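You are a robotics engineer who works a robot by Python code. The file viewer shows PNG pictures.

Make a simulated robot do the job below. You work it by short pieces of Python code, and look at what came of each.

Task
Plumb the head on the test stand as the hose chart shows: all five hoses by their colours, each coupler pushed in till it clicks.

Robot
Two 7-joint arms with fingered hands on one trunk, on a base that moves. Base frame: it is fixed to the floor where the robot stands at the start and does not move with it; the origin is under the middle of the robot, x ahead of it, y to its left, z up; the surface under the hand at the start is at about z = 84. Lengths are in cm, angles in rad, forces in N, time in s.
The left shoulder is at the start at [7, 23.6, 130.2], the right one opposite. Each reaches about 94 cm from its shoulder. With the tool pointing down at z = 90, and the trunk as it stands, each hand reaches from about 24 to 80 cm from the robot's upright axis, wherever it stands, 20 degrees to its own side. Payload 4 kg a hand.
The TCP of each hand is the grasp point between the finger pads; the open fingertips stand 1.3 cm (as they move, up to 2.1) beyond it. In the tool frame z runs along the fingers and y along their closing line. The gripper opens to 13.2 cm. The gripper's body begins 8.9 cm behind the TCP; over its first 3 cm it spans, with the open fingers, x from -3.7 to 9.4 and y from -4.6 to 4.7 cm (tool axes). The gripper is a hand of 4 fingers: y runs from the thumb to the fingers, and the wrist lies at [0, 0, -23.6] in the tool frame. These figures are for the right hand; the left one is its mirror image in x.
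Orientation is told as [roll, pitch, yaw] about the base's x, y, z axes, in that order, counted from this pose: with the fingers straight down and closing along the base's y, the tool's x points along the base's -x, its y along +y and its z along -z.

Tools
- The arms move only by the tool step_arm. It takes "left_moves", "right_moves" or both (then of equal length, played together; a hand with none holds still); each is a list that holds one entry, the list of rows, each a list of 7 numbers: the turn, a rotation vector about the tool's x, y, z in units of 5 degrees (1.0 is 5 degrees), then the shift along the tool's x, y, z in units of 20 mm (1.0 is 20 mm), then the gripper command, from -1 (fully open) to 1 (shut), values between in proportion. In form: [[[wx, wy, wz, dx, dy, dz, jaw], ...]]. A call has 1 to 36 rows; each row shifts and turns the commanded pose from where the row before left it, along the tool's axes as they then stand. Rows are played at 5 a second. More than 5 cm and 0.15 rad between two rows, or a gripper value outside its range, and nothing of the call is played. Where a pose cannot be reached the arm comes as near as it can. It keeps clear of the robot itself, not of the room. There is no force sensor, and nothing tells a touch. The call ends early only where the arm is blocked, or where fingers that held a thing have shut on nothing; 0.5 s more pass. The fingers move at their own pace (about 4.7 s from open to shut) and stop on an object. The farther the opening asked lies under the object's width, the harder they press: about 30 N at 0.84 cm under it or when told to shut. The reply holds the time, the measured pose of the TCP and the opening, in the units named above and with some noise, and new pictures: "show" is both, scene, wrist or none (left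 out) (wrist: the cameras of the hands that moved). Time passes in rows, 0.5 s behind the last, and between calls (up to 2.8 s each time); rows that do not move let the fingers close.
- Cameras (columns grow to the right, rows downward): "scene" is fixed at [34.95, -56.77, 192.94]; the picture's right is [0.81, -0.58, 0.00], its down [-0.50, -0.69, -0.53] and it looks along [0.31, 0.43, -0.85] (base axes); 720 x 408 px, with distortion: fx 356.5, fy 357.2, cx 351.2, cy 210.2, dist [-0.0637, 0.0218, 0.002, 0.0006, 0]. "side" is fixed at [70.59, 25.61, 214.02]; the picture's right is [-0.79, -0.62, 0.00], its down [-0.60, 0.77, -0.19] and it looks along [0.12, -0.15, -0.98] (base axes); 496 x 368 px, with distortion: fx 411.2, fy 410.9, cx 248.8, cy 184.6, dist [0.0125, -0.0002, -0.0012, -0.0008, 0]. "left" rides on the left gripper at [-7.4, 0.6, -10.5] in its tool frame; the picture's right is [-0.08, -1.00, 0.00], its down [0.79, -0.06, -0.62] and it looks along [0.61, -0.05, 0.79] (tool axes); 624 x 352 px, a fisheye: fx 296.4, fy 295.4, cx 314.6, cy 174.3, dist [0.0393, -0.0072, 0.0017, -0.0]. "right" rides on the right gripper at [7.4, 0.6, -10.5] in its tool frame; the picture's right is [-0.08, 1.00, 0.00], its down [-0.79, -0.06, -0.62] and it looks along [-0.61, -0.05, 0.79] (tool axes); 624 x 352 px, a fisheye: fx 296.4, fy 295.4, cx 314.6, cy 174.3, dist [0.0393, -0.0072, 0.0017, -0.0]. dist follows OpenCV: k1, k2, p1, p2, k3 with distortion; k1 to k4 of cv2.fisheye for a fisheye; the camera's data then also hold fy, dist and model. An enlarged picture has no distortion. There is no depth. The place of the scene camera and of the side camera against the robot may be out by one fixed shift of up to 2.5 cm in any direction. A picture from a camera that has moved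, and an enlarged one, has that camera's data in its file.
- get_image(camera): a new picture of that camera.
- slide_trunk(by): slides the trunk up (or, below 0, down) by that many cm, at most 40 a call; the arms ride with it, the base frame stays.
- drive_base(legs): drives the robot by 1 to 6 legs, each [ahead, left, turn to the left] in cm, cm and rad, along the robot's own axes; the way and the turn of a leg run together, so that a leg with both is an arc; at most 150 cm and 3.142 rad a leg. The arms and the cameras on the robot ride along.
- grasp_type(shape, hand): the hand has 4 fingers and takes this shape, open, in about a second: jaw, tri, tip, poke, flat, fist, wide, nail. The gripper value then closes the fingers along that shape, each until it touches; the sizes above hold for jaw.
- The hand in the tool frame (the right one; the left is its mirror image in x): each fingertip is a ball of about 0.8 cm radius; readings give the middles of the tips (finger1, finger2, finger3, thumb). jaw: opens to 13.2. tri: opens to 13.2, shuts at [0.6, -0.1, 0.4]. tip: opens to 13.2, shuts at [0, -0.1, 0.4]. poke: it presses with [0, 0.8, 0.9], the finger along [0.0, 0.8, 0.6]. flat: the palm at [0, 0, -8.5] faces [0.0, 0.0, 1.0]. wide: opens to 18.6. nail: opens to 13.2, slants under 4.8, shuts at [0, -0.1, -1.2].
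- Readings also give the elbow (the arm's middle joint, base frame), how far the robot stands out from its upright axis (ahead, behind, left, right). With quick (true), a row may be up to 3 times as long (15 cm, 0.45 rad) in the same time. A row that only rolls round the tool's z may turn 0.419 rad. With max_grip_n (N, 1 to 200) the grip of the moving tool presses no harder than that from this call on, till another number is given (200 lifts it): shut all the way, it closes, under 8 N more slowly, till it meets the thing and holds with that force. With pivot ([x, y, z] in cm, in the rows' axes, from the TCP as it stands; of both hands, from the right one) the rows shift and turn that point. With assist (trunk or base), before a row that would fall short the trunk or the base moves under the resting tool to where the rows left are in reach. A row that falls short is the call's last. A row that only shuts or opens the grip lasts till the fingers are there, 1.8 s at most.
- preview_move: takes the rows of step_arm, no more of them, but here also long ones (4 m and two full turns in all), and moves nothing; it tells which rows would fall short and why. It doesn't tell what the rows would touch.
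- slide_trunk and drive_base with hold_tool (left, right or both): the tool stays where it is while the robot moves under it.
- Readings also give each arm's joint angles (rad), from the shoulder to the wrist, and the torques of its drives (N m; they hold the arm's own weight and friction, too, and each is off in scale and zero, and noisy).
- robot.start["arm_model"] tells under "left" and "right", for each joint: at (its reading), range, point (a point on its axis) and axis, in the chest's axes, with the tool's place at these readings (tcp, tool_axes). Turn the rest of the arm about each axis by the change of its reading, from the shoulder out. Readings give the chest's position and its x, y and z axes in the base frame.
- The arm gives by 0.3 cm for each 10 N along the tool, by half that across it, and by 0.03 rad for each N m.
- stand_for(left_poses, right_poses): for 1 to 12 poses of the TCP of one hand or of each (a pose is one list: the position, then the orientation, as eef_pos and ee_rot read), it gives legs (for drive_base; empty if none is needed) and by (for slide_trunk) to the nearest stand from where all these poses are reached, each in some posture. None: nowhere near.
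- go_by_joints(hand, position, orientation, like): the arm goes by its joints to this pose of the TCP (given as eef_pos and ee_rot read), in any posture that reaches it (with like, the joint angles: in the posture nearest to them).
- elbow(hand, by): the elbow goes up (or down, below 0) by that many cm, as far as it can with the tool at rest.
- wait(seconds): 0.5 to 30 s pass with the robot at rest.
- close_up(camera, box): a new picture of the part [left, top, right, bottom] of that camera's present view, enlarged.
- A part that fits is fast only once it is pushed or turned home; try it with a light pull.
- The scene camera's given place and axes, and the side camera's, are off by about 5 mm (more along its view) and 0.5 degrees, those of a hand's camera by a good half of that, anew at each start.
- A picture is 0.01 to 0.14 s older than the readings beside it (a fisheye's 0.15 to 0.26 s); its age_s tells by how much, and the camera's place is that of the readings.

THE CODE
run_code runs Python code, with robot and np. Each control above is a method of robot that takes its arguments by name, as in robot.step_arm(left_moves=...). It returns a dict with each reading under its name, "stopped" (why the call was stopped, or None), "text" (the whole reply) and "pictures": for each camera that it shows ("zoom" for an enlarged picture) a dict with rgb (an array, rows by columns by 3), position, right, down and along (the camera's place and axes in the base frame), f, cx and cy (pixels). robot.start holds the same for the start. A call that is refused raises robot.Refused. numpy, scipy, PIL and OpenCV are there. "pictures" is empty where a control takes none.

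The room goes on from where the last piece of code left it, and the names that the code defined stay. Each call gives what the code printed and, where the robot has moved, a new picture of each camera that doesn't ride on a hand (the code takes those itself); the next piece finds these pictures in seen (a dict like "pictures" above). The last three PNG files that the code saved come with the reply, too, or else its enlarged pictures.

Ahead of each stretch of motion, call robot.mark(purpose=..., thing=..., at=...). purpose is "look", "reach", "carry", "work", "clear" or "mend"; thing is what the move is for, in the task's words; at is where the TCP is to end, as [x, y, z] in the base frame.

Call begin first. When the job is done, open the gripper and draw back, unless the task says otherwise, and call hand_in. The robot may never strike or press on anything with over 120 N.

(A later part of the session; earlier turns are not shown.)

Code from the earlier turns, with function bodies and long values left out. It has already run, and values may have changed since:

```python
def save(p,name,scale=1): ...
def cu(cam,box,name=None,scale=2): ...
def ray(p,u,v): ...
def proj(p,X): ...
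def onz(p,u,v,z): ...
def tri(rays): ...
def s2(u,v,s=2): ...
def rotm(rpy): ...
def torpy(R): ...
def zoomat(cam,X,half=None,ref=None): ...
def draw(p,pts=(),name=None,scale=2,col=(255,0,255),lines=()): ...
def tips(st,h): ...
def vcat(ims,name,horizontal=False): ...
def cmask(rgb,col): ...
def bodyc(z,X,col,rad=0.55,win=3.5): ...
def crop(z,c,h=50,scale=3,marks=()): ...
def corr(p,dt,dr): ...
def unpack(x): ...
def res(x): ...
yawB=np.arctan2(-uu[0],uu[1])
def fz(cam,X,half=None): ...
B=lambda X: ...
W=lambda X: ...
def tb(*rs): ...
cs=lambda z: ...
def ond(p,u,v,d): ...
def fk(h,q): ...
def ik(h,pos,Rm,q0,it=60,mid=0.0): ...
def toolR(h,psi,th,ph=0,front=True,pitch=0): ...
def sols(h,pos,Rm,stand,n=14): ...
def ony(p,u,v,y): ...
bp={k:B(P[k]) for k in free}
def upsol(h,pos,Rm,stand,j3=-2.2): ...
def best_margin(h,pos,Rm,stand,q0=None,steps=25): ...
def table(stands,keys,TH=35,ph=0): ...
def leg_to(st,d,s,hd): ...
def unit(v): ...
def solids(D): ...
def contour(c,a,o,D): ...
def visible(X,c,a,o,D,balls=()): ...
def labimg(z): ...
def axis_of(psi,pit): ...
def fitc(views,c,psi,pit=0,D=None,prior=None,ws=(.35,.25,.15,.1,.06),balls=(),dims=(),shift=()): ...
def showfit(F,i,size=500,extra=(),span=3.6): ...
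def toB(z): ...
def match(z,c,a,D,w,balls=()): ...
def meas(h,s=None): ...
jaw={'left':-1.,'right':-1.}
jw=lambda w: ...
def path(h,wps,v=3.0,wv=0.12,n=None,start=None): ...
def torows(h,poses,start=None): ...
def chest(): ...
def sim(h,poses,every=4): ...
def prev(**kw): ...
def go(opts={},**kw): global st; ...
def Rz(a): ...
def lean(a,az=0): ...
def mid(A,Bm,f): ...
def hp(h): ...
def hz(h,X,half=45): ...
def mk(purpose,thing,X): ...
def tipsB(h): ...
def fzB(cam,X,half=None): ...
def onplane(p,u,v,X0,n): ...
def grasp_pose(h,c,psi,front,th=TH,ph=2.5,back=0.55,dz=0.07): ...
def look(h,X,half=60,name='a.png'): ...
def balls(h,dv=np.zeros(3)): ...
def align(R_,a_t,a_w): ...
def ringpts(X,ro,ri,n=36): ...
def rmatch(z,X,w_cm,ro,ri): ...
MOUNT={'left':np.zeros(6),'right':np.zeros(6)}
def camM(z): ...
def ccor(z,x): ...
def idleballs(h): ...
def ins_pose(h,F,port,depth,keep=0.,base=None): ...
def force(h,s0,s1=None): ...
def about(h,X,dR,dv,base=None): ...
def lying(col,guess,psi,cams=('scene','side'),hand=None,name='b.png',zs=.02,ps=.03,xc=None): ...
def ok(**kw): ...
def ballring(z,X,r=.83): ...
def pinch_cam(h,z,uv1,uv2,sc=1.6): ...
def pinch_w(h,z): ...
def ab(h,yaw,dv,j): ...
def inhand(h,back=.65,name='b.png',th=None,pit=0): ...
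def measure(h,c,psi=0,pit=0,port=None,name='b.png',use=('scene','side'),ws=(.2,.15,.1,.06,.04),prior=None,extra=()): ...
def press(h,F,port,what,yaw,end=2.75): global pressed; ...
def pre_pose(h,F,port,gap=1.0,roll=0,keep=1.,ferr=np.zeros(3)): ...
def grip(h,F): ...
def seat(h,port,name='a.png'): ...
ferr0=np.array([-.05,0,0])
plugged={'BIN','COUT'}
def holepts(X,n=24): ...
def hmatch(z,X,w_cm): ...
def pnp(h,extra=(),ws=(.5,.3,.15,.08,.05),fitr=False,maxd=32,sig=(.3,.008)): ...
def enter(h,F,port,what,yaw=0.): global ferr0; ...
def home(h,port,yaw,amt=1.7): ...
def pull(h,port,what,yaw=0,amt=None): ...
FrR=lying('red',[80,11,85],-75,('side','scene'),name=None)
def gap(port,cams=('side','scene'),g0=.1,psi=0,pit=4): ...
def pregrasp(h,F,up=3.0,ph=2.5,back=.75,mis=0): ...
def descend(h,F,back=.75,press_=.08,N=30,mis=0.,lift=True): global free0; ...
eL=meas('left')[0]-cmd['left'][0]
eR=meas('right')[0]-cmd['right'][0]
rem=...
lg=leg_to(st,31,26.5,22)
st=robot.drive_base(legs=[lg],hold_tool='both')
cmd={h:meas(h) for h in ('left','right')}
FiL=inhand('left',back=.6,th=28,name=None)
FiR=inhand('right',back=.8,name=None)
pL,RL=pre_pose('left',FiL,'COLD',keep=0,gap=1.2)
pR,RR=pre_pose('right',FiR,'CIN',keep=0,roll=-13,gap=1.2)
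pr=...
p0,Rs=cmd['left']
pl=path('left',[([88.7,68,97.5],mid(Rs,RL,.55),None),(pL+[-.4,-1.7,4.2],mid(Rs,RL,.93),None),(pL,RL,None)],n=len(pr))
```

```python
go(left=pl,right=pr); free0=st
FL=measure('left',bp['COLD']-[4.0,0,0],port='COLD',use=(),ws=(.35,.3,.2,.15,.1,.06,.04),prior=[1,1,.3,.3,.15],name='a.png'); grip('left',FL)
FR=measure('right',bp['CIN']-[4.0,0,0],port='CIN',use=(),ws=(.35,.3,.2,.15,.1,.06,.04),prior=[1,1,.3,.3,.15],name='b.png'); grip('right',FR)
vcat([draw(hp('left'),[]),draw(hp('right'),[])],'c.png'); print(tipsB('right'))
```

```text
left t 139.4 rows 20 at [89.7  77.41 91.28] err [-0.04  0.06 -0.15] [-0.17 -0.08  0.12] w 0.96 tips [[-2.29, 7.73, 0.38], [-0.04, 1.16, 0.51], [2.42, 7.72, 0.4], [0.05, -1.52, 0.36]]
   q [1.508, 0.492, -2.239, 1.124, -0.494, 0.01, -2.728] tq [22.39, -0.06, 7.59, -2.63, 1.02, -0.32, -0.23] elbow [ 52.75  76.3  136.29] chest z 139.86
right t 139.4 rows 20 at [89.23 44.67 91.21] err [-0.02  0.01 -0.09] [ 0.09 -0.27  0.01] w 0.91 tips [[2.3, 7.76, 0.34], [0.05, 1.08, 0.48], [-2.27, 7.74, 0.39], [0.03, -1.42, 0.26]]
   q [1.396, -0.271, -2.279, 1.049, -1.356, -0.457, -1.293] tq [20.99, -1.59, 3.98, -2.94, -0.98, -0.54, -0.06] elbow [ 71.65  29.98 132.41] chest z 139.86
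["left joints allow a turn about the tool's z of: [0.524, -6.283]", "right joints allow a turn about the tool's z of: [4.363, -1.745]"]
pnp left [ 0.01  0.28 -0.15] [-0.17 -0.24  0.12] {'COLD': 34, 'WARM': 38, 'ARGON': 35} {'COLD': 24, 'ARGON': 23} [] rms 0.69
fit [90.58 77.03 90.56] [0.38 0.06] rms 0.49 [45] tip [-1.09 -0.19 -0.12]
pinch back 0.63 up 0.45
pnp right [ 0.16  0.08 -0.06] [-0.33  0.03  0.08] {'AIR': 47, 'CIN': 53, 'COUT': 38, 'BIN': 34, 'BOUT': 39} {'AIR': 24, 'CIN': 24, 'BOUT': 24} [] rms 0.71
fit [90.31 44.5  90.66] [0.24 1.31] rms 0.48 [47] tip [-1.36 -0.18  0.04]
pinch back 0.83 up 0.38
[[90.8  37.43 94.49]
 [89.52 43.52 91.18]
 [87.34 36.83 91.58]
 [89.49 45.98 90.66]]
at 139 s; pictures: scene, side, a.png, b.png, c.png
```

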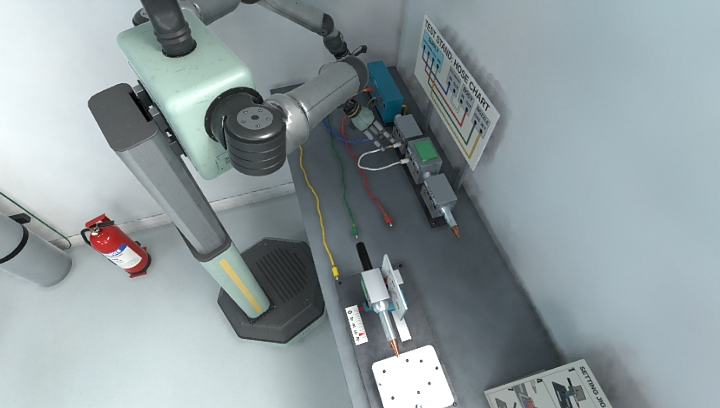

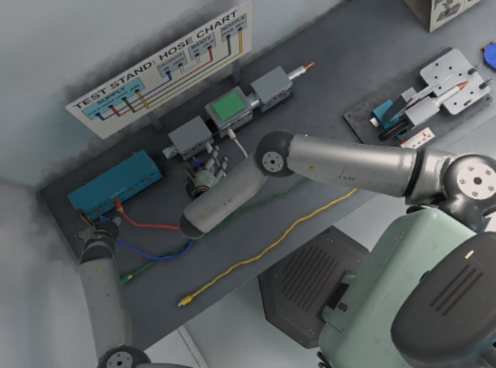

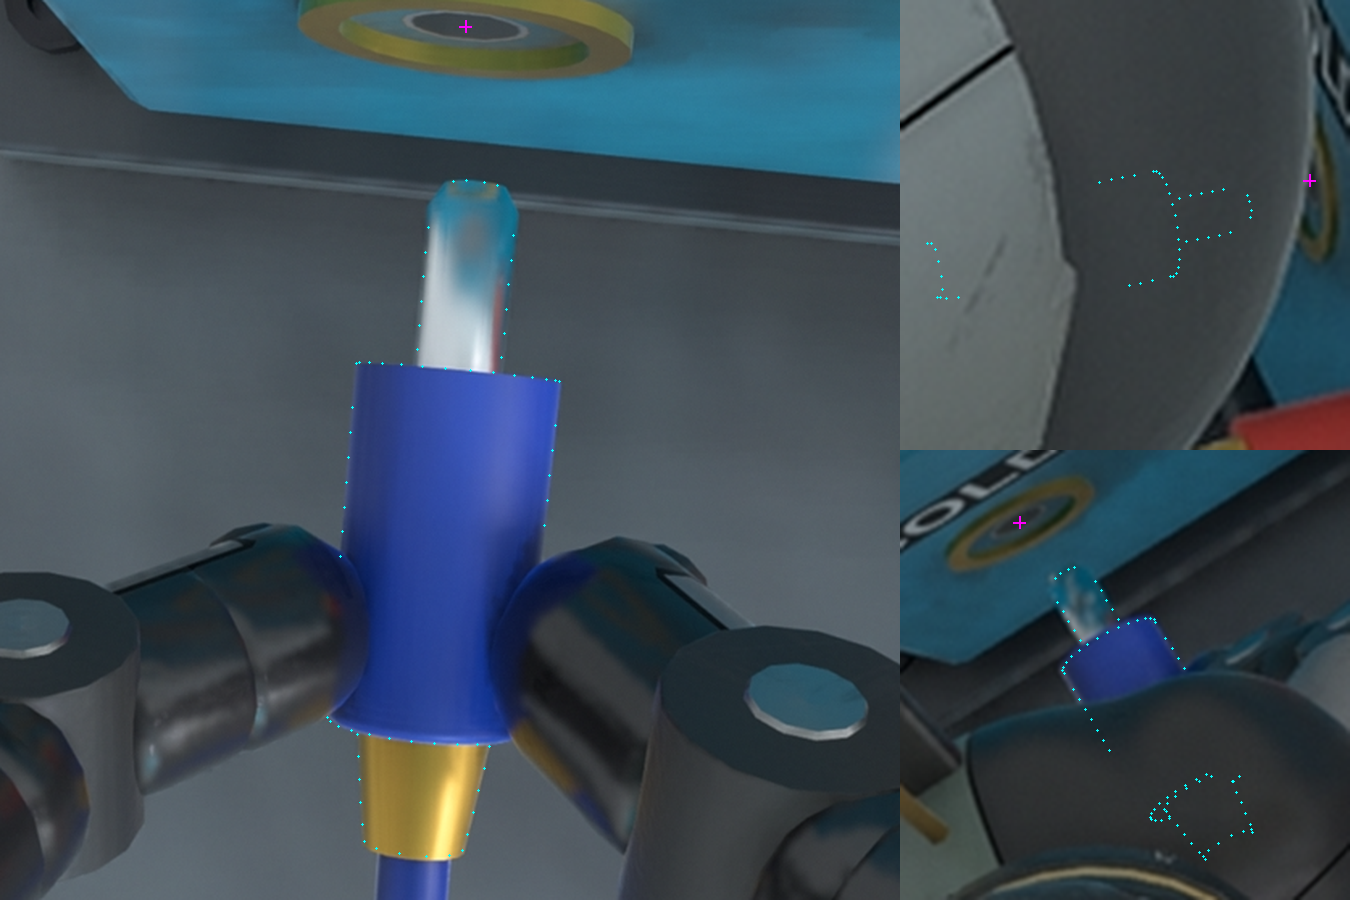

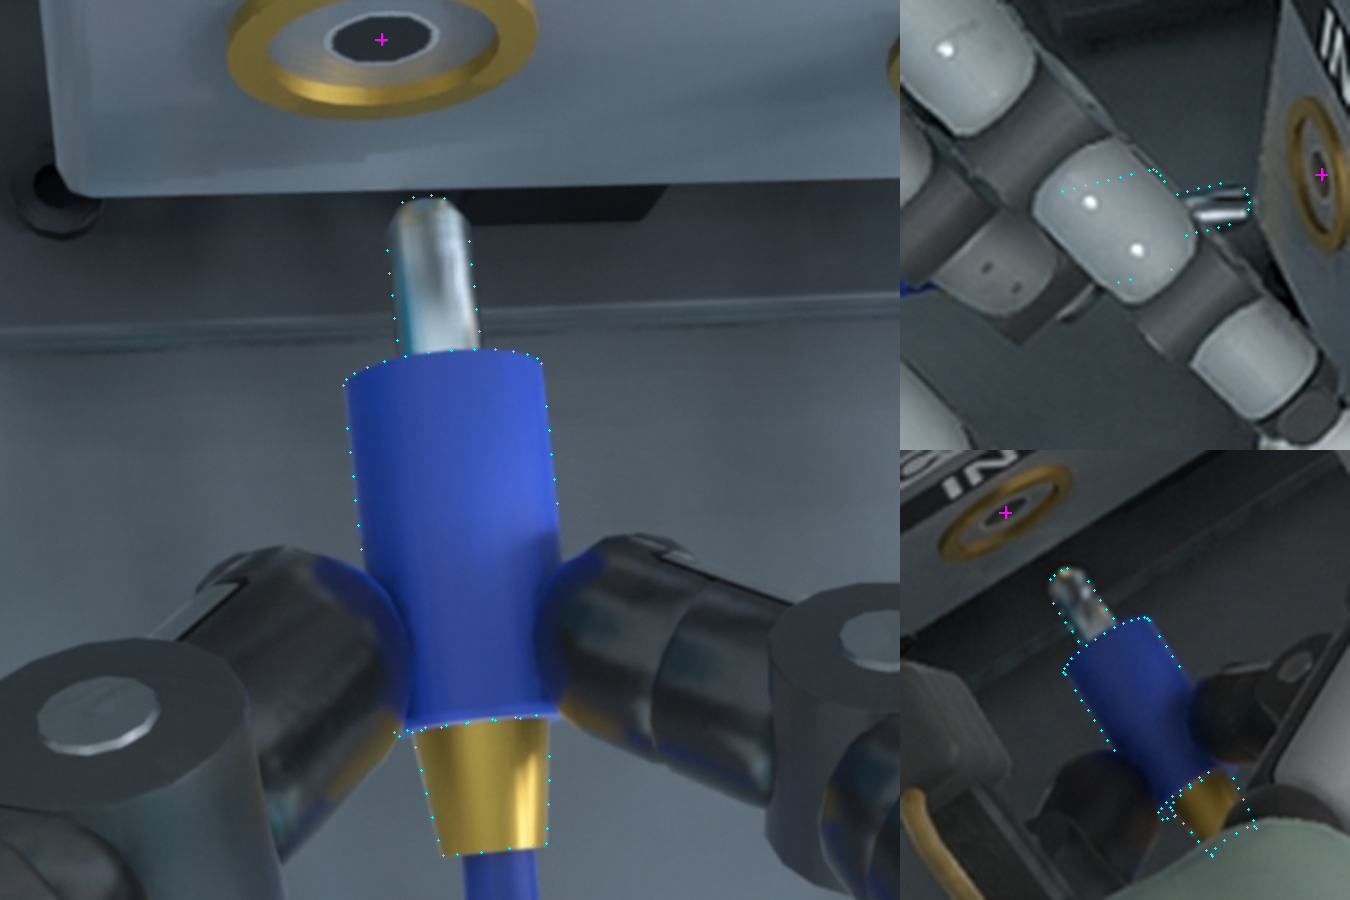

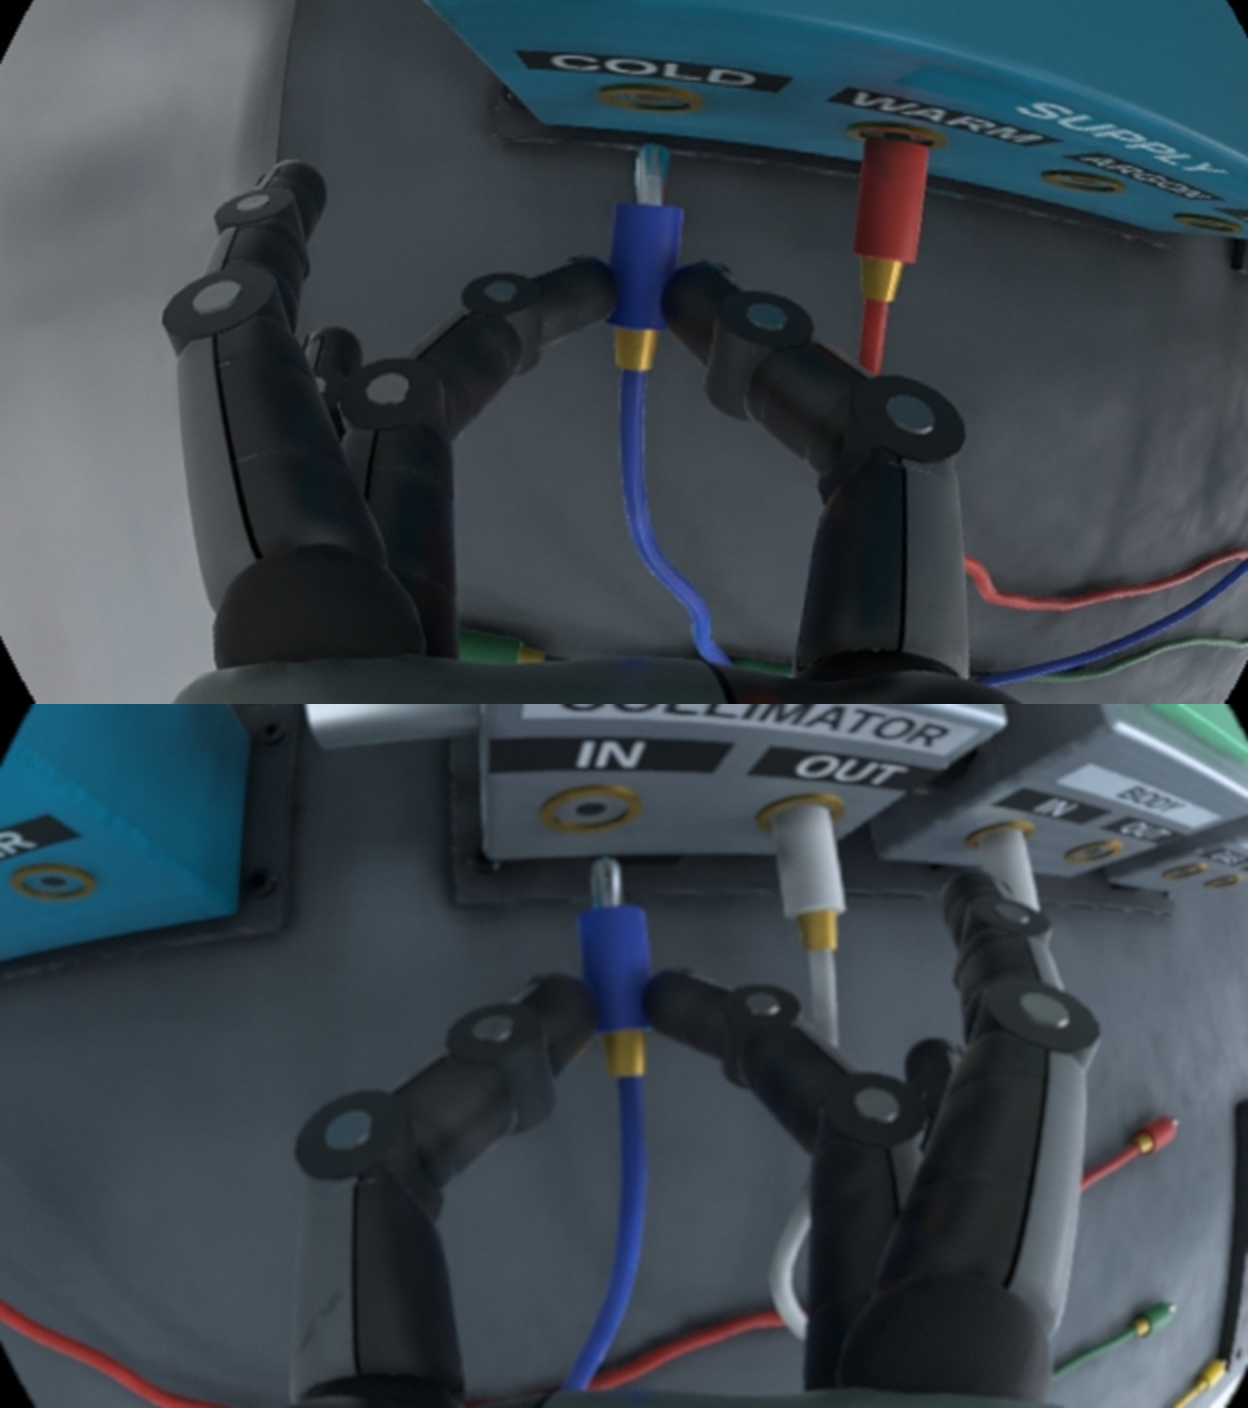

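```python
MOUNT['right']=(MOUNT['right']+FR['xc'])/2
FR=measure('right',FR['c'],FR['psi'],FR['pit'],'CIN',use=('side',),name=None)
def depth(h,port,cams=('side',),name='a.png'):
    F=measure(h,bp[port]-[1.45,0,0],0,0,port,use=cams,name=name,ws=(.2,.15,.1,.06,.04),prior=[1,1,.2,.2,.08]); print('gap %.2f'%-(F['c']+1.4*F['a']-bp[port])[0]); grip(h,F); return F
if enter('right',FR,'CIN','blue hose coupler into COLLIMATOR IN',0.):
    plugged.add('CIN'); vs=home('right','CIN',-1.5,1.9); F2=depth('right','CIN',name='b.png')
else: vs=seat('right','CIN')
```

```text
pnp right [ 0.16  0.07 -0.06] [-0.35  0.02  0.07] {'AIR': 48, 'CIN': 53, 'COUT': 37, 'BIN': 35, 'BOUT': 39} {'AIR': 24, 'CIN': 24, 'BOUT': 24} [] rms 0.70
fit [90.32 44.5  90.65] [0.3  2.08] rms 0.54 [47, 40] tip [-1.35 -0.18  0.07]
right t 141.1 rows 6 at [91.35 44.94 91.37] err [-0.18  0.07 -0.01] [-0.    0.07 -0.08] w 0.87 tips [[2.3, 7.76, 0.34], [0.02, 0.91, 0.49], [-2.27, 7.74, 0.39], [0.03, -1.42, 0.26]]
   q [1.381, -0.236, -2.215, 0.958, -1.328, -0.457, -1.436] tq [22.93, -0.1, 3.27, -4.69, -0.78, -1.0, -0.11] elbow [ 72.14  29.41 131.75] chest z 139.95
["right joints allow a turn about the tool's z of: [6.283, -1.745]"]
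F [ 4.16  0.47 -1.09] lag [-0.16  0.07  0.09]
right t 142.5 rows 4 at [92.22 45.09 91.24] err [-1.22  0.15 -0.14] [-0.04  0.64  0.25] w 0.93 tips [[2.3, 7.76, 0.34], [0.06, 1.11, 0.51], [-2.27, 7.74, 0.39], [0.01, -1.26, 0.33]]
   q [1.347, -0.236, -2.164, 0.86, -1.325, -0.471, -1.52] tq [32.45, 4.57, 0.54, -13.24, 0.2, -4.6, 0.03] elbow [ 72.13  29.39 130.94] chest z 140.03
["right joints allow a turn about the tool's z of: [6.283, -1.571]"]
F [23.43  3.6  -0.22]
[[93.76 37.82 94.46]
 [92.5  43.9  91.19]
 [90.13 37.3  91.73]
 [92.5  46.22 90.65]]
pnp right [ 0.1  -0.02  0.1 ] [-0.28  0.09  0.21] {'AIR': 44, 'CIN': 41, 'COUT': 39, 'BIN': 21} {'AIR': 22} [] rms 1.09
pnp right [0.19 0.   0.04] [-0.31  0.08  0.28] {'AIR': 43, 'CIN': 44, 'COUT': 40, 'BIN': 23} {'AIR': 20} [] rms 1.06
fit [93.05 44.78 90.48] [-1.9   0.25] rms 0.61 [62, 26] tip [ 1.38 -0.01 -0.19]
gap 0.02
pinch back 0.65 up 0.49
at 142 s; pictures: scene, side, a.png, b.png
```

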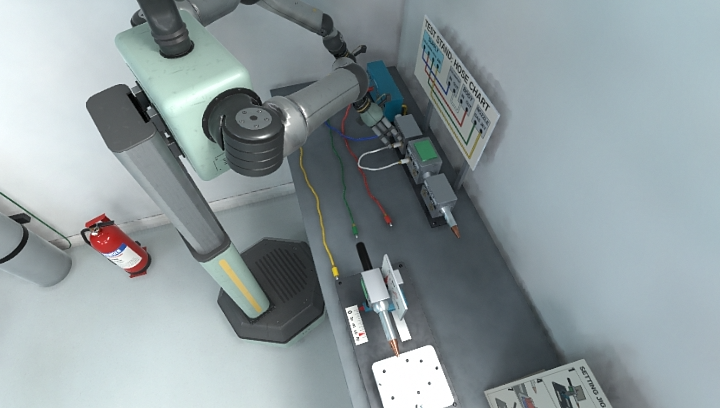

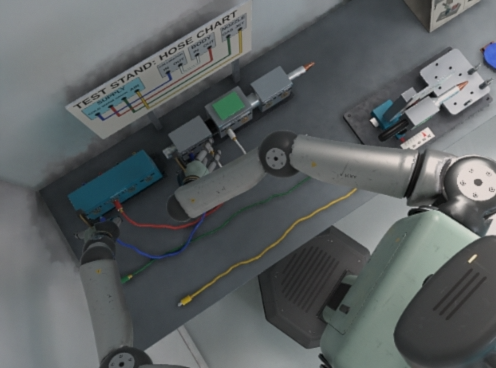

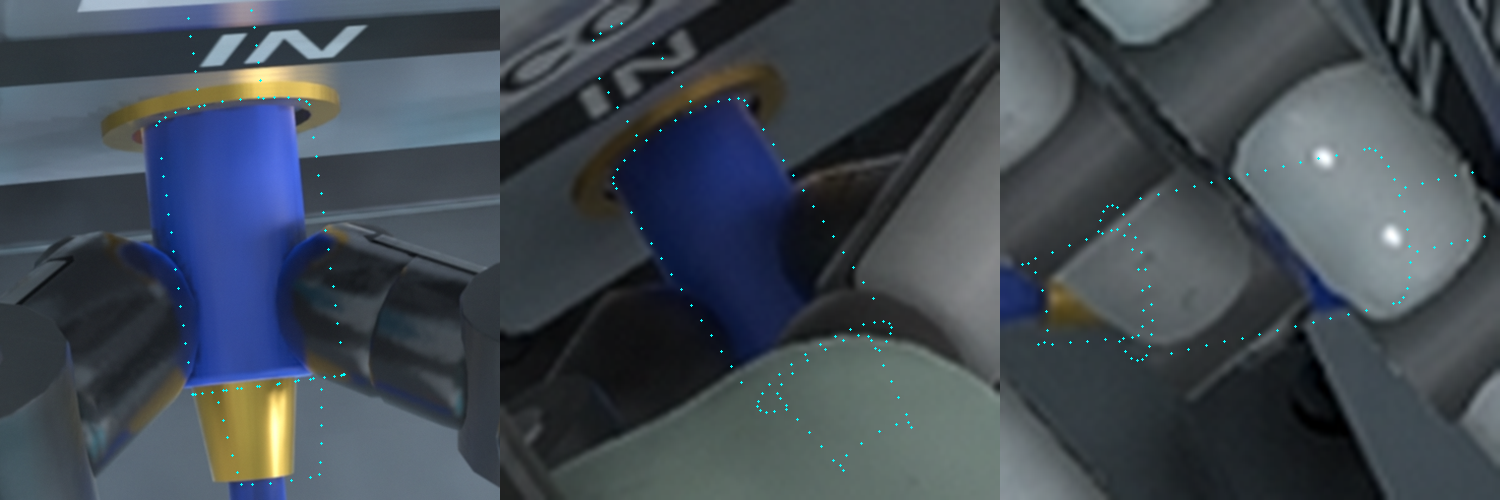

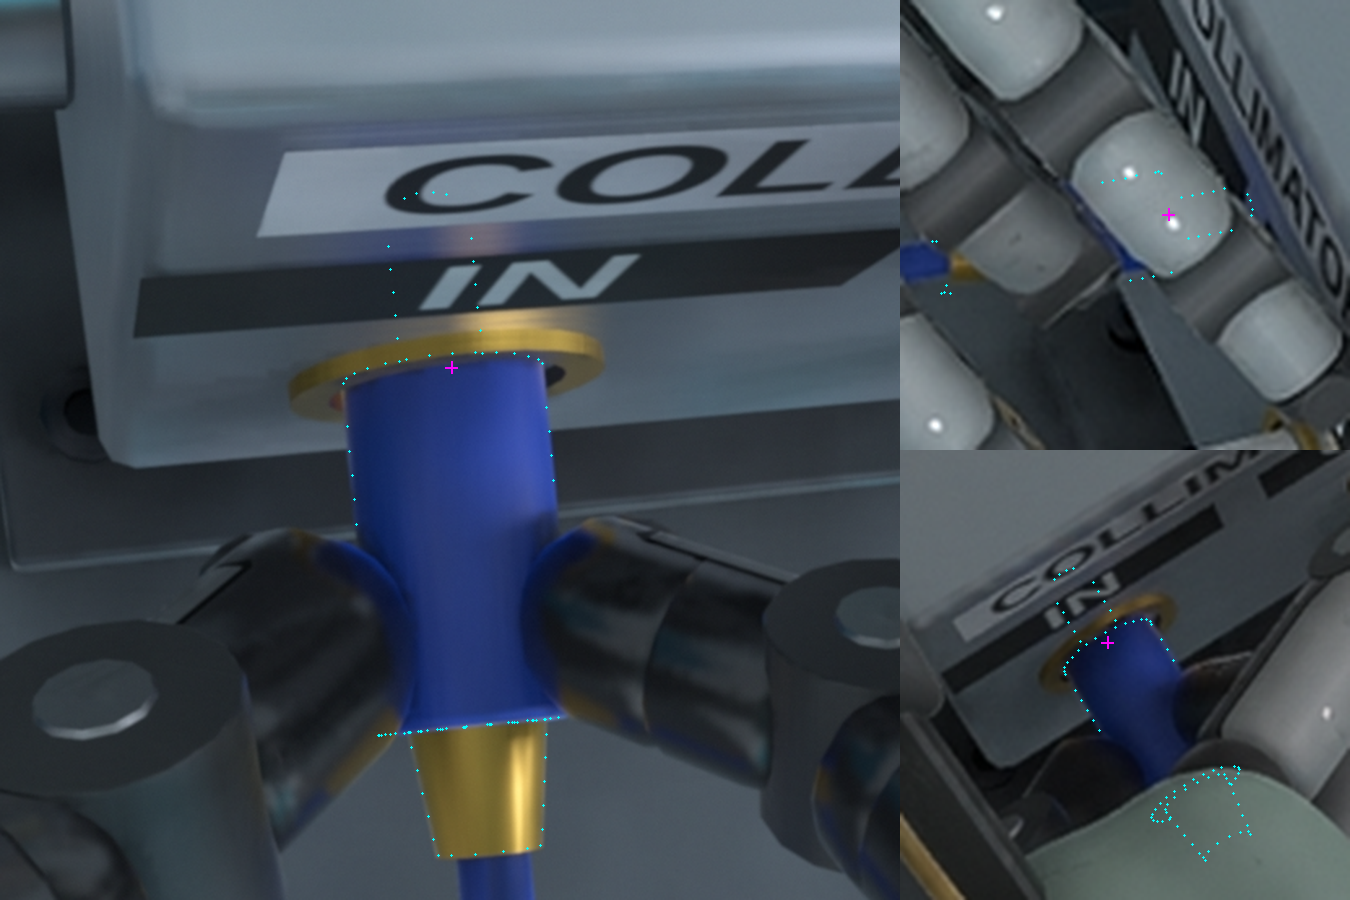

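```python
e=(meas('right')[0]-cmd['right'][0])[0]-ferr0[0]
vs=pull('right','CIN','blue hose coupler in COLLIMATOR IN',1.5,amt=-e+1.1); F2=depth('right','CIN',name='b.png')
```

```text
right t 143.5 rows 3 at [91.74 44.82 91.32] err [ 0.61 -0.1  -0.06] [-0.1  -0.47  0.01] w 0.92 tips [[2.34, 7.72, 0.39], [0.06, 1.11, 0.51], [-2.26, 7.69, 0.35], [-0.03, -1.44, 0.29]]
   q [1.36, -0.216, -2.162, 0.953, -1.349, -0.518, -1.457] tq [17.6, -4.12, 5.77, 1.81, -1.67, 1.41, -0.03] elbow [ 72.68  28.84 131.39] chest z 139.92
["right joints allow a turn about the tool's z of: [6.283, -1.745]"]
F [-12.03  -2.24   2.96] moved [-0.48 -0.27  0.08]
pnp right [ 0.13 -0.03  0.05] [-0.29  0.05  0.31] {'AIR': 40, 'CIN': 46, 'COUT': 39, 'BIN': 20, 'BOUT': 38} {'AIR': 24, 'BOUT': 11} [] rms 0.95
pnp right [ 0.16 -0.02  0.05] [-0.31  0.02  0.33] {'AIR': 40, 'CIN': 46, 'COUT': 35, 'BIN': 20, 'BOUT': 39} {'AIR': 24, 'BOUT': 11} [] rms 0.91
fit [92.97 44.67 90.85] [2.48 2.13] rms 0.69 [41, 37] tip [1.3  0.09 0.27]
gap 0.10
pinch back 0.85 up 0.20
at 143 s; pictures: scene, side, a.png, b.png
```

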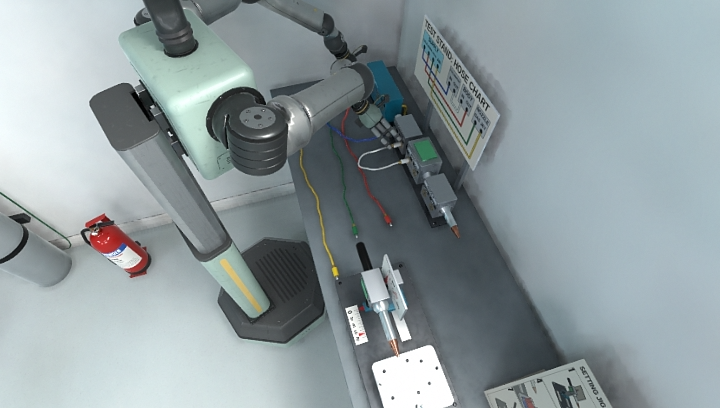

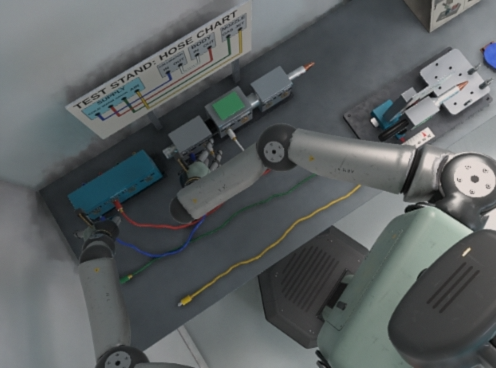

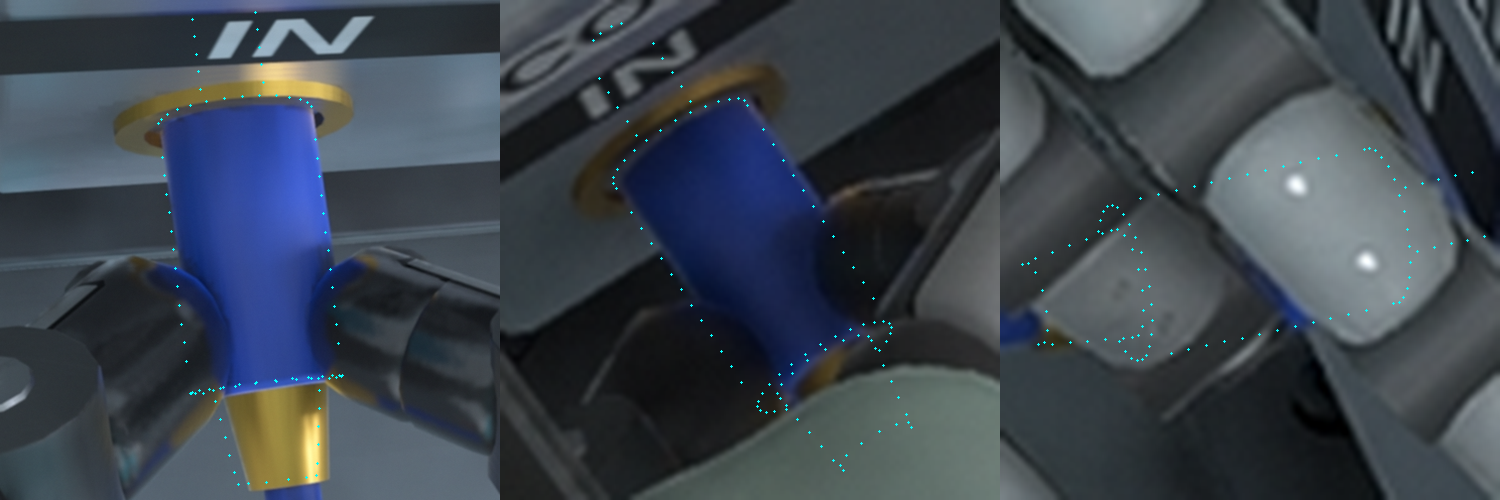

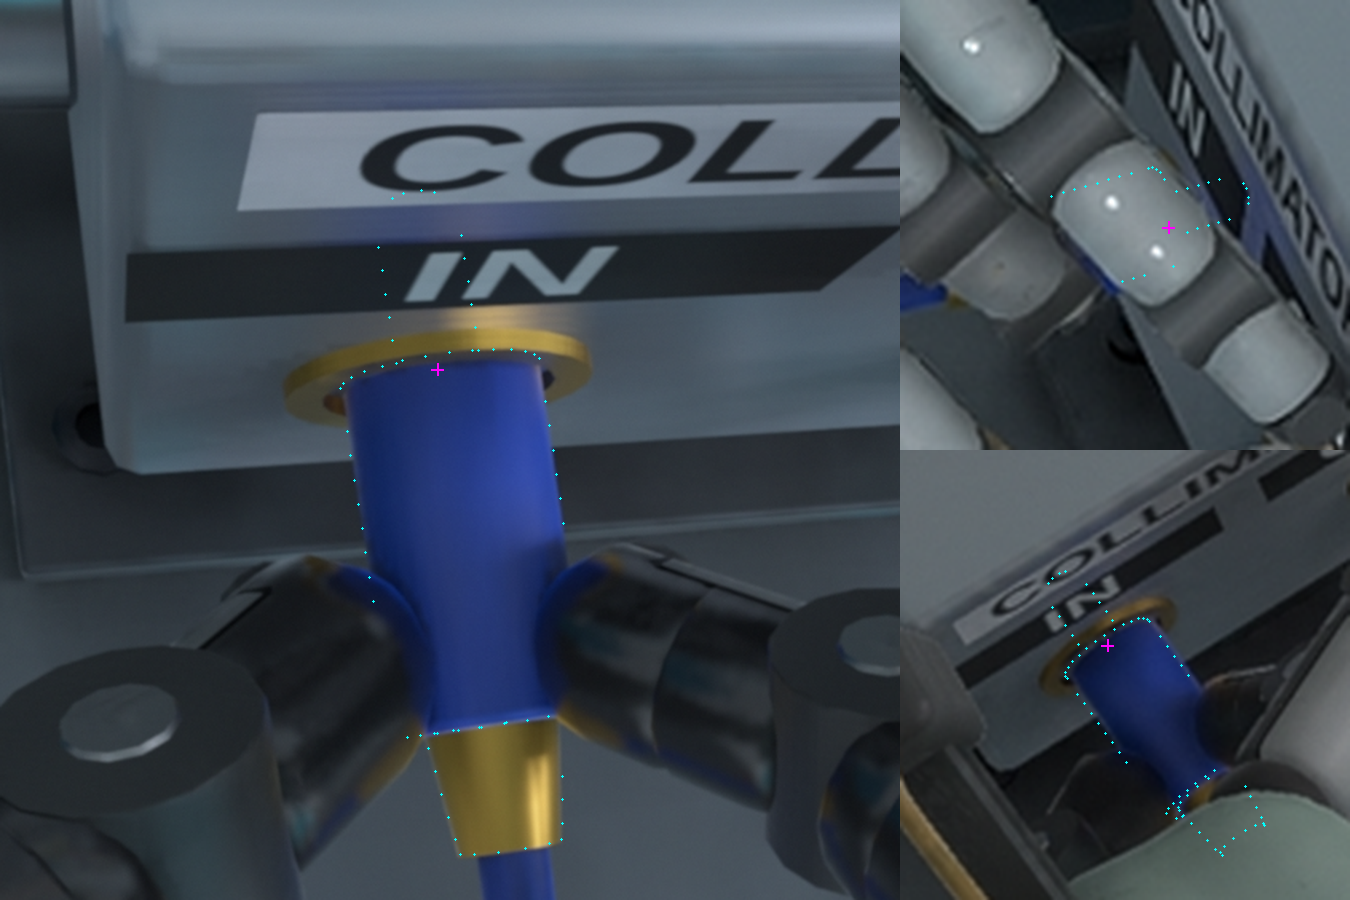

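```python
def gap2(h,port,name=None):
    """gap from the hand camera: rear edge of the body against the ring"""
    X=bp[port]; x,_=pnp(h,ws=(.4,.3,.15,.08,.05),sig=(.15,.004)); zh=ccor(hz(h,X-[1.2,0,0],70),x); s_=fzB('side',X); bl=balls(h)
    A=fitc([zh],X-[1.47,0,0],0,0,balls=bl,ws=(.25,.2,.15,.1,.06,.04),prior=[1,1,.005,.2,.005]); S=fitc([s_],X-[1.47,0,0],A['psi'],0,balls=bl+idleballs(h)[:-2],ws=(.15,.1,.06),prior=[1,1,.005,.01,.005])
    print('gap hand %.3f side %.3f'%(X[0]-A['c'][0]-1.4,X[0]-S['c'][0]-1.4),A['n'],S['n'])
    if name: vcat([showfit(A,0,600,span=2.6),showfit(S,0,600,span=2.6)],name,True)
    return X[0]-A['c'][0]-1.4
gap2('right','CIN','a.png')
go(right=[(*about('right',bp['CIN'],np.eye(3),[.8*f,0,0]),1.) for f in (.6,1)]); print('F',force('right',free0)); gap2('right','CIN','b.png')
```

```text
pnp right [ 0.16 -0.02  0.05] [-0.31  0.02  0.33] {'AIR': 41, 'CIN': 46, 'COUT': 34, 'BIN': 21, 'BOUT': 38} {'AIR': 24, 'BOUT': 9} [] rms 0.90
gap hand 0.121 side 0.094 [44] [39]
right t 144.4 rows 2 at [91.89 44.88 91.33] err [-0.04 -0.03 -0.05] [-0.08 -0.06  0.02] w 0.95 tips [[2.34, 7.72, 0.39], [0.06, 1.11, 0.51], [-2.26, 7.69, 0.35], [-0.03, -1.44, 0.29]]
   q [1.358, -0.218, -2.164, 0.934, -1.339, -0.506, -1.48] tq [22.86, -2.13, 4.42, -3.81, -0.86, -0.6, -0.08] elbow [ 72.45  28.77 131.05] chest z 139.95
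["right joints allow a turn about the tool's z of: [6.283, -1.745]"]
F [0.13 0.93 1.71]
pnp right [ 0.07  0.08 -0.  ] [-0.28  0.04  0.01] {'CIN': 44, 'COUT': 30, 'BIN': 19, 'BOUT': 54} {'BOUT': 8} [] rms 0.73
gap hand 0.117 side 0.177 [31] [36]
at 144 s; pictures: scene, side, a.png, b.png
```

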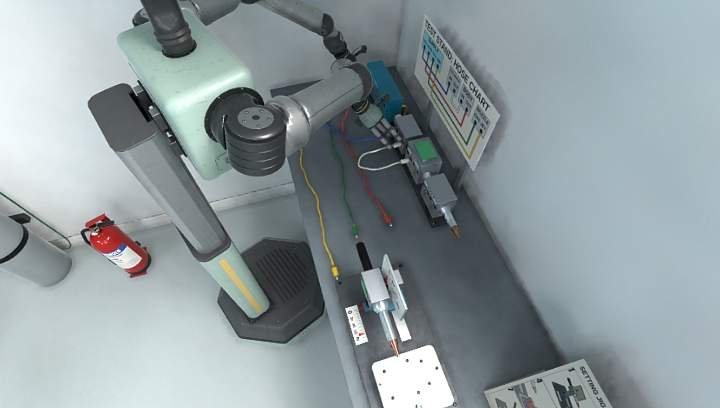

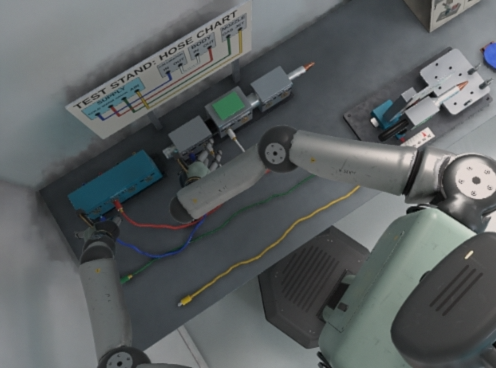

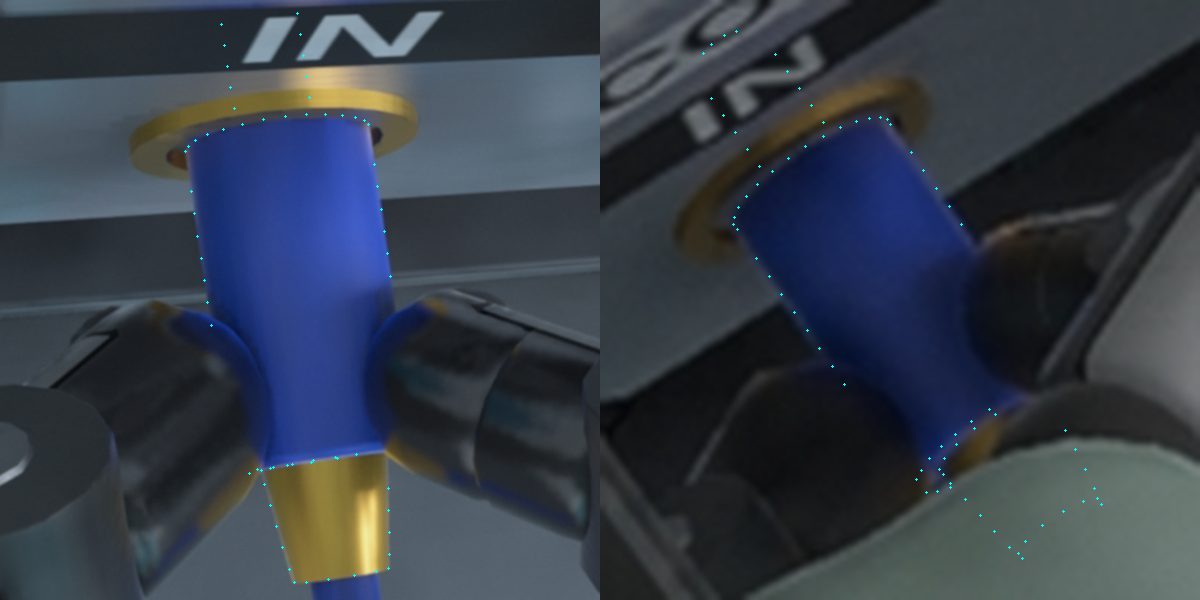

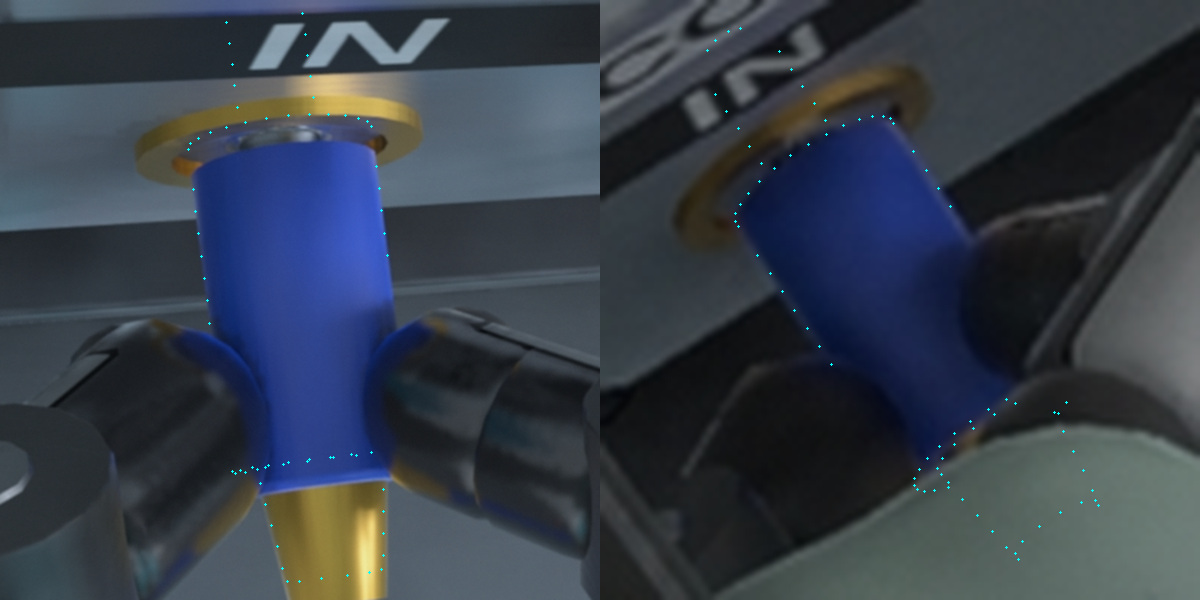

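```python
def gap2(h,port,name=None):
    X=bp[port]; s_=fzB('side',X); bl=balls(h); best=None
    try: x,_=pnp(h,ws=(.4,.3,.15,.08,.05),sig=(.15,.004))
    except Exception: x=MOUNT[h]
    zh=ccor(hz(h,X-[1.2,0,0],70),x)
    for g0 in (-.1,.05,.2,.35):
        A=fitc([zh],X-[1.4+g0,0,0],0,0,balls=bl,ws=(.2,.15,.1,.06,.04),prior=[1,1,.005,.2,.005])
        if best is None or A['n'][0]>best['n'][0]: best=A
    A=best; S=fitc([s_],A['c'],A['psi'],0,balls=bl+idleballs(h)[:-2],ws=(.15,.1,.06),prior=[1,1,.005,.01,.005])
    print('gap hand %.3f side %.3f'%(X[0]-A['c'][0]-1.4,X[0]-S['c'][0]-1.4),A['n'],S['n'])
    if name: vcat([showfit(A,0,600,span=2.6),showfit(S,0,600,span=2.6)],name,True)
    return X[0]-A['c'][0]-1.4
mk('mend','blue hose coupler into COLLIMATOR IN',cmd['right'][0]+[.3,0,0])
go(right=[(*about('right',bp['CIN'],Rz(-1*f),[1.4*f,0,-.05*f]),1.) for f in (.4,.75,1)]); print('F',force('right',free0)); g1=gap2('right','CIN','a.png')
if not st['stopped']:
    e=(meas('right')[0]-cmd['right'][0])[0]-ferr0[0]
    pull('right','CIN','blue hose coupler in COLLIMATOR IN',1,amt=-e+.6); gap2('right','CIN','b.png')
```

```text
right t 145.4 rows 3 at [92.33 45.03 91.33] err [-1.01  0.07  0.  ] [-0.58  0.5   0.03] w 0.94 tips [[2.29, 7.86, 0.4], [0.06, 1.11, 0.51], [-2.26, 7.69, 0.35], [0.04, -1.27, 0.21]]
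   q [1.346, -0.239, -2.168, 0.857, -1.325, -0.475, -1.527] tq [29.82, 3.06, 0.85, -11.64, 0.49, -3.84, -0.11] elbow [ 71.88  29.58 130.85] chest z 139.97
["right joints allow a turn about the tool's z of: [6.283, -1.571]"]
F [20.62  4.05 -2.48]
pnp right [ 0.14  0.07 -0.03] [-0.33  0.02  0.21] {'AIR': 42, 'CIN': 45, 'COUT': 38, 'BIN': 20} {'AIR': 22} [] rms 1.08
gap hand 0.027 side -0.002 [58] [27]
right t 146.5 rows 3 at [92.11 44.98 91.34] err [0.36 0.04 0.01] [-0.17 -0.31  0.03] w 0.88 tips [[2.4, 7.66, 0.37], [0.06, 1.11, 0.51], [-2.24, 7.63, 0.39], [0.03, -1.41, 0.36]]
   q [1.356, -0.222, -2.166, 0.927, -1.34, -0.51, -1.482] tq [20.1, -2.49, 4.55, -0.59, -1.12, 0.29, -0.03] elbow [ 72.7   29.04 130.98] chest z 139.9
["right joints allow a turn about the tool's z of: [6.283, -1.745]"]
F [-4.73 -0.53  0.89] moved [-0.22 -0.06  0.01]
pnp right [0.08 0.04 0.02] [-0.31  0.03  0.15] {'AIR': 39, 'CIN': 45, 'COUT': 41, 'BIN': 17} {'AIR': 24} [] rms 1.11
pnp right [ 0.17  0.07 -0.04] [-0.35  0.02  0.25] {'AIR': 38, 'CIN': 45, 'COUT': 31, 'BIN': 18} {'AIR': 24} [] rms 0.99
gap hand 0.043 side -0.005 [48] [34]
at 146 s; pictures: scene, side, a.png, b.png
```

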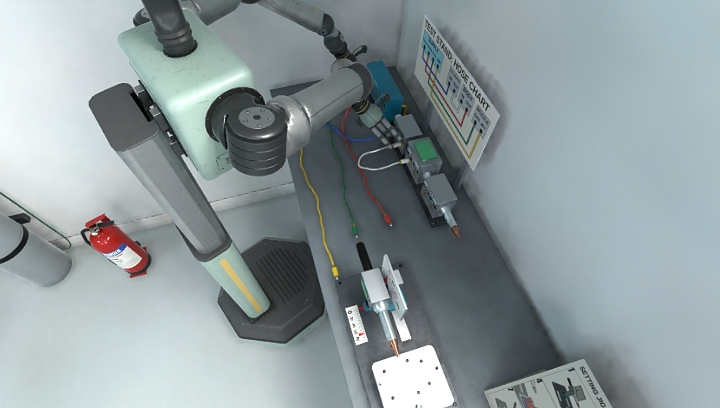

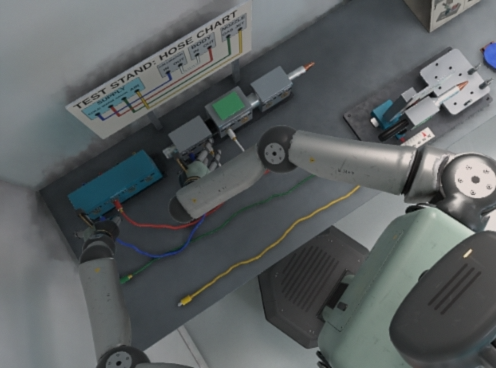

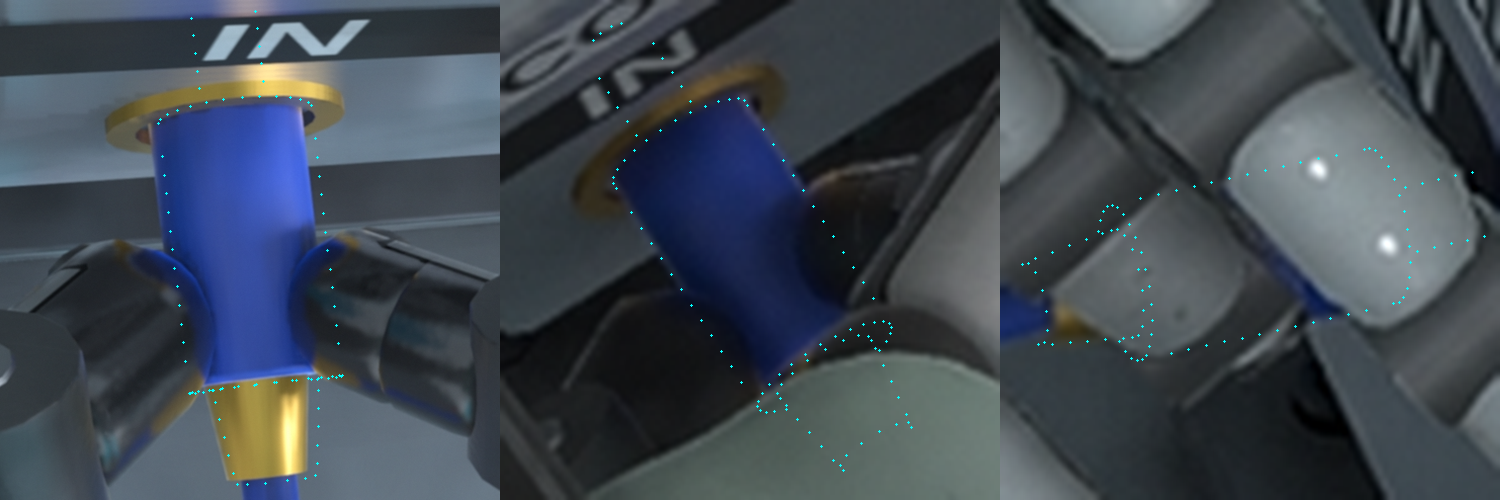

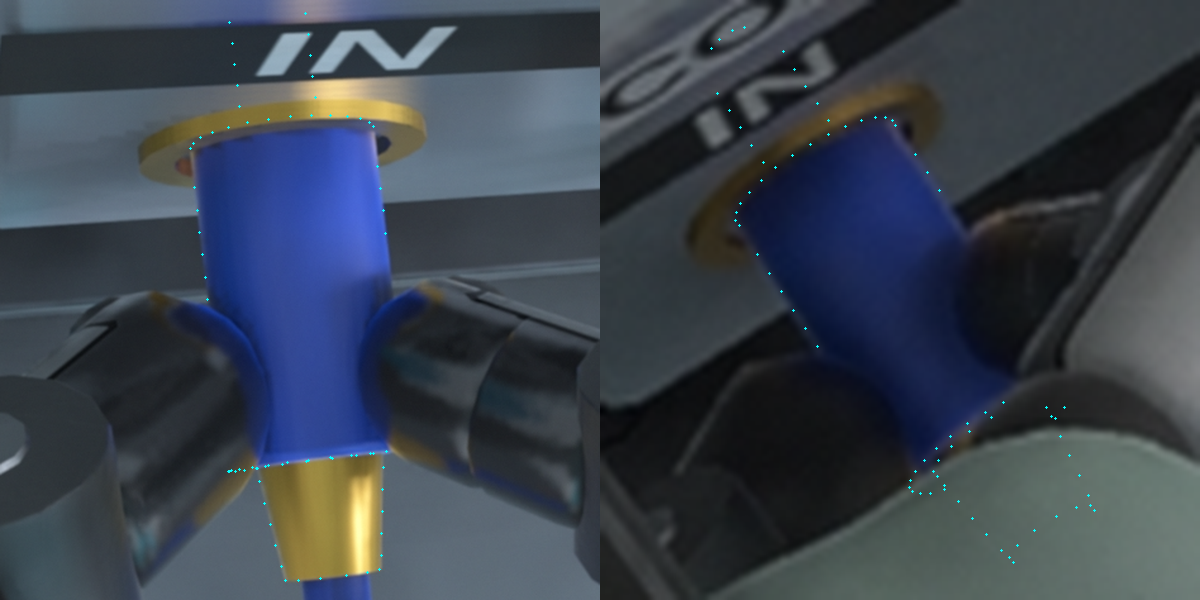

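```python
FrR=lying('red',FrR['c'],-82,('scene',),name=None)
gp,Rg=pregrasp('right',FrR,mis=2); p0,Rs=cmd['right']; jo=jw(2.8); jaw['right']=jo
pr=[(p0,Rs,jo)]+path('right',[(p0+[-1.3,0,3.6],mid(Rs,Rg,.02),None),([86,33,98],mid(Rs,Rg,.35),None),([81.5,18,95.5],mid(Rs,Rg,.85),None),(gp,Rg,None)],v=3.2)
if ok(right=pr+[(gp-[0,0,3.1],Rg,jo)]):
    mk('clear','blue hose coupler in COLLIMATOR IN',p0); go(right=pr[:1])
    if st['right_width']>2.2:
        mk('reach','red hose, second coupler',gp-[0,0,3]); go(right=pr[1:]); free0=st
        G=[gap('CIN',('side',)),gap('COUT',('side',)),gap('BIN',('side',)),gap('WARM',('side',),.25)]; vcat([showfit(F,0,375,span=2.6) for F in G],'a.png',True)
        FL=measure('left',FL['c'],FL['psi'],FL['pit'],port='COLD',use=(),ws=(.3,.2,.15,.1,.06,.04),prior=[1,1,.3,.3,.15],name='b.png'); grip('left',FL)
```

```text
red [80.63 12.37 85.  ] [-83.41   0.51] 0.31 [76]
right t 148.2 rows 1 at [91.68 45.01 91.28] err [-0.07  0.07 -0.05] [-0.26 -0.09  0.06] w 2.78 tips [[2.28, 10.17, -1.12], [-0.11, 2.13, 0.43], [-2.32, 10.15, -1.09], [-0.03, -2.42, 0.41]]
   q [1.356, -0.222, -2.164, 0.93, -1.34, -0.508, -1.48] tq [22.25, -1.74, 4.02, -2.73, -0.86, -0.55, -0.06] elbow [ 72.45  29.28 130.97] chest z 139.95
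["right joints allow a turn about the tool's z of: [6.283, -1.745]"]
right t 152.0 rows 16 at [80.19 13.29 88.46] err [-0.12 -0.09  0.13] [-0.15 -0.13  0.08] w 2.75 tips [[2.3, 10.22, -1.18], [-0.11, 2.13, 0.43], [-2.3, 9.98, -1.03], [-0.03, -2.42, 0.41]]
   q [1.511, 0.112, -2.555, 1.52, -1.3, 0.127, 0.108] tq [21.16, 0.24, 2.8, -0.96, -1.43, 0.14, -0.05] elbow [ 79.39  18.41 135.41] chest z 140.09
["right joints allow a turn about the tool's z of: [2.967, -2.967]"]
CIN front [ 0.08 -0.01 -0.  ] [0.23 3.98] rms 0.40 [66]
COUT front [-0.04  0.    0.  ] [-0.22  4.16] rms 0.38 [66]
BIN front [-0.01 -0.    0.  ] [1.11 4.12] rms 0.34 [65]
WARM front [-0.21 -0.04  0.  ] [-0.25  4.17] rms 0.34 [66]
pnp left [ 0.05  0.26 -0.17] [-0.17 -0.22  0.12] {'COLD': 34, 'WARM': 37, 'ARGON': 35} {'COLD': 24, 'ARGON': 24} [] rms 0.71
fit [90.58 76.96 90.58] [ 0.34 -0.95] rms 0.46 [44] tip [-1.08 -0.25 -0.15]
pinch back 0.62 up 0.44
at 152 s; pictures: scene, side, a.png, b.png
```

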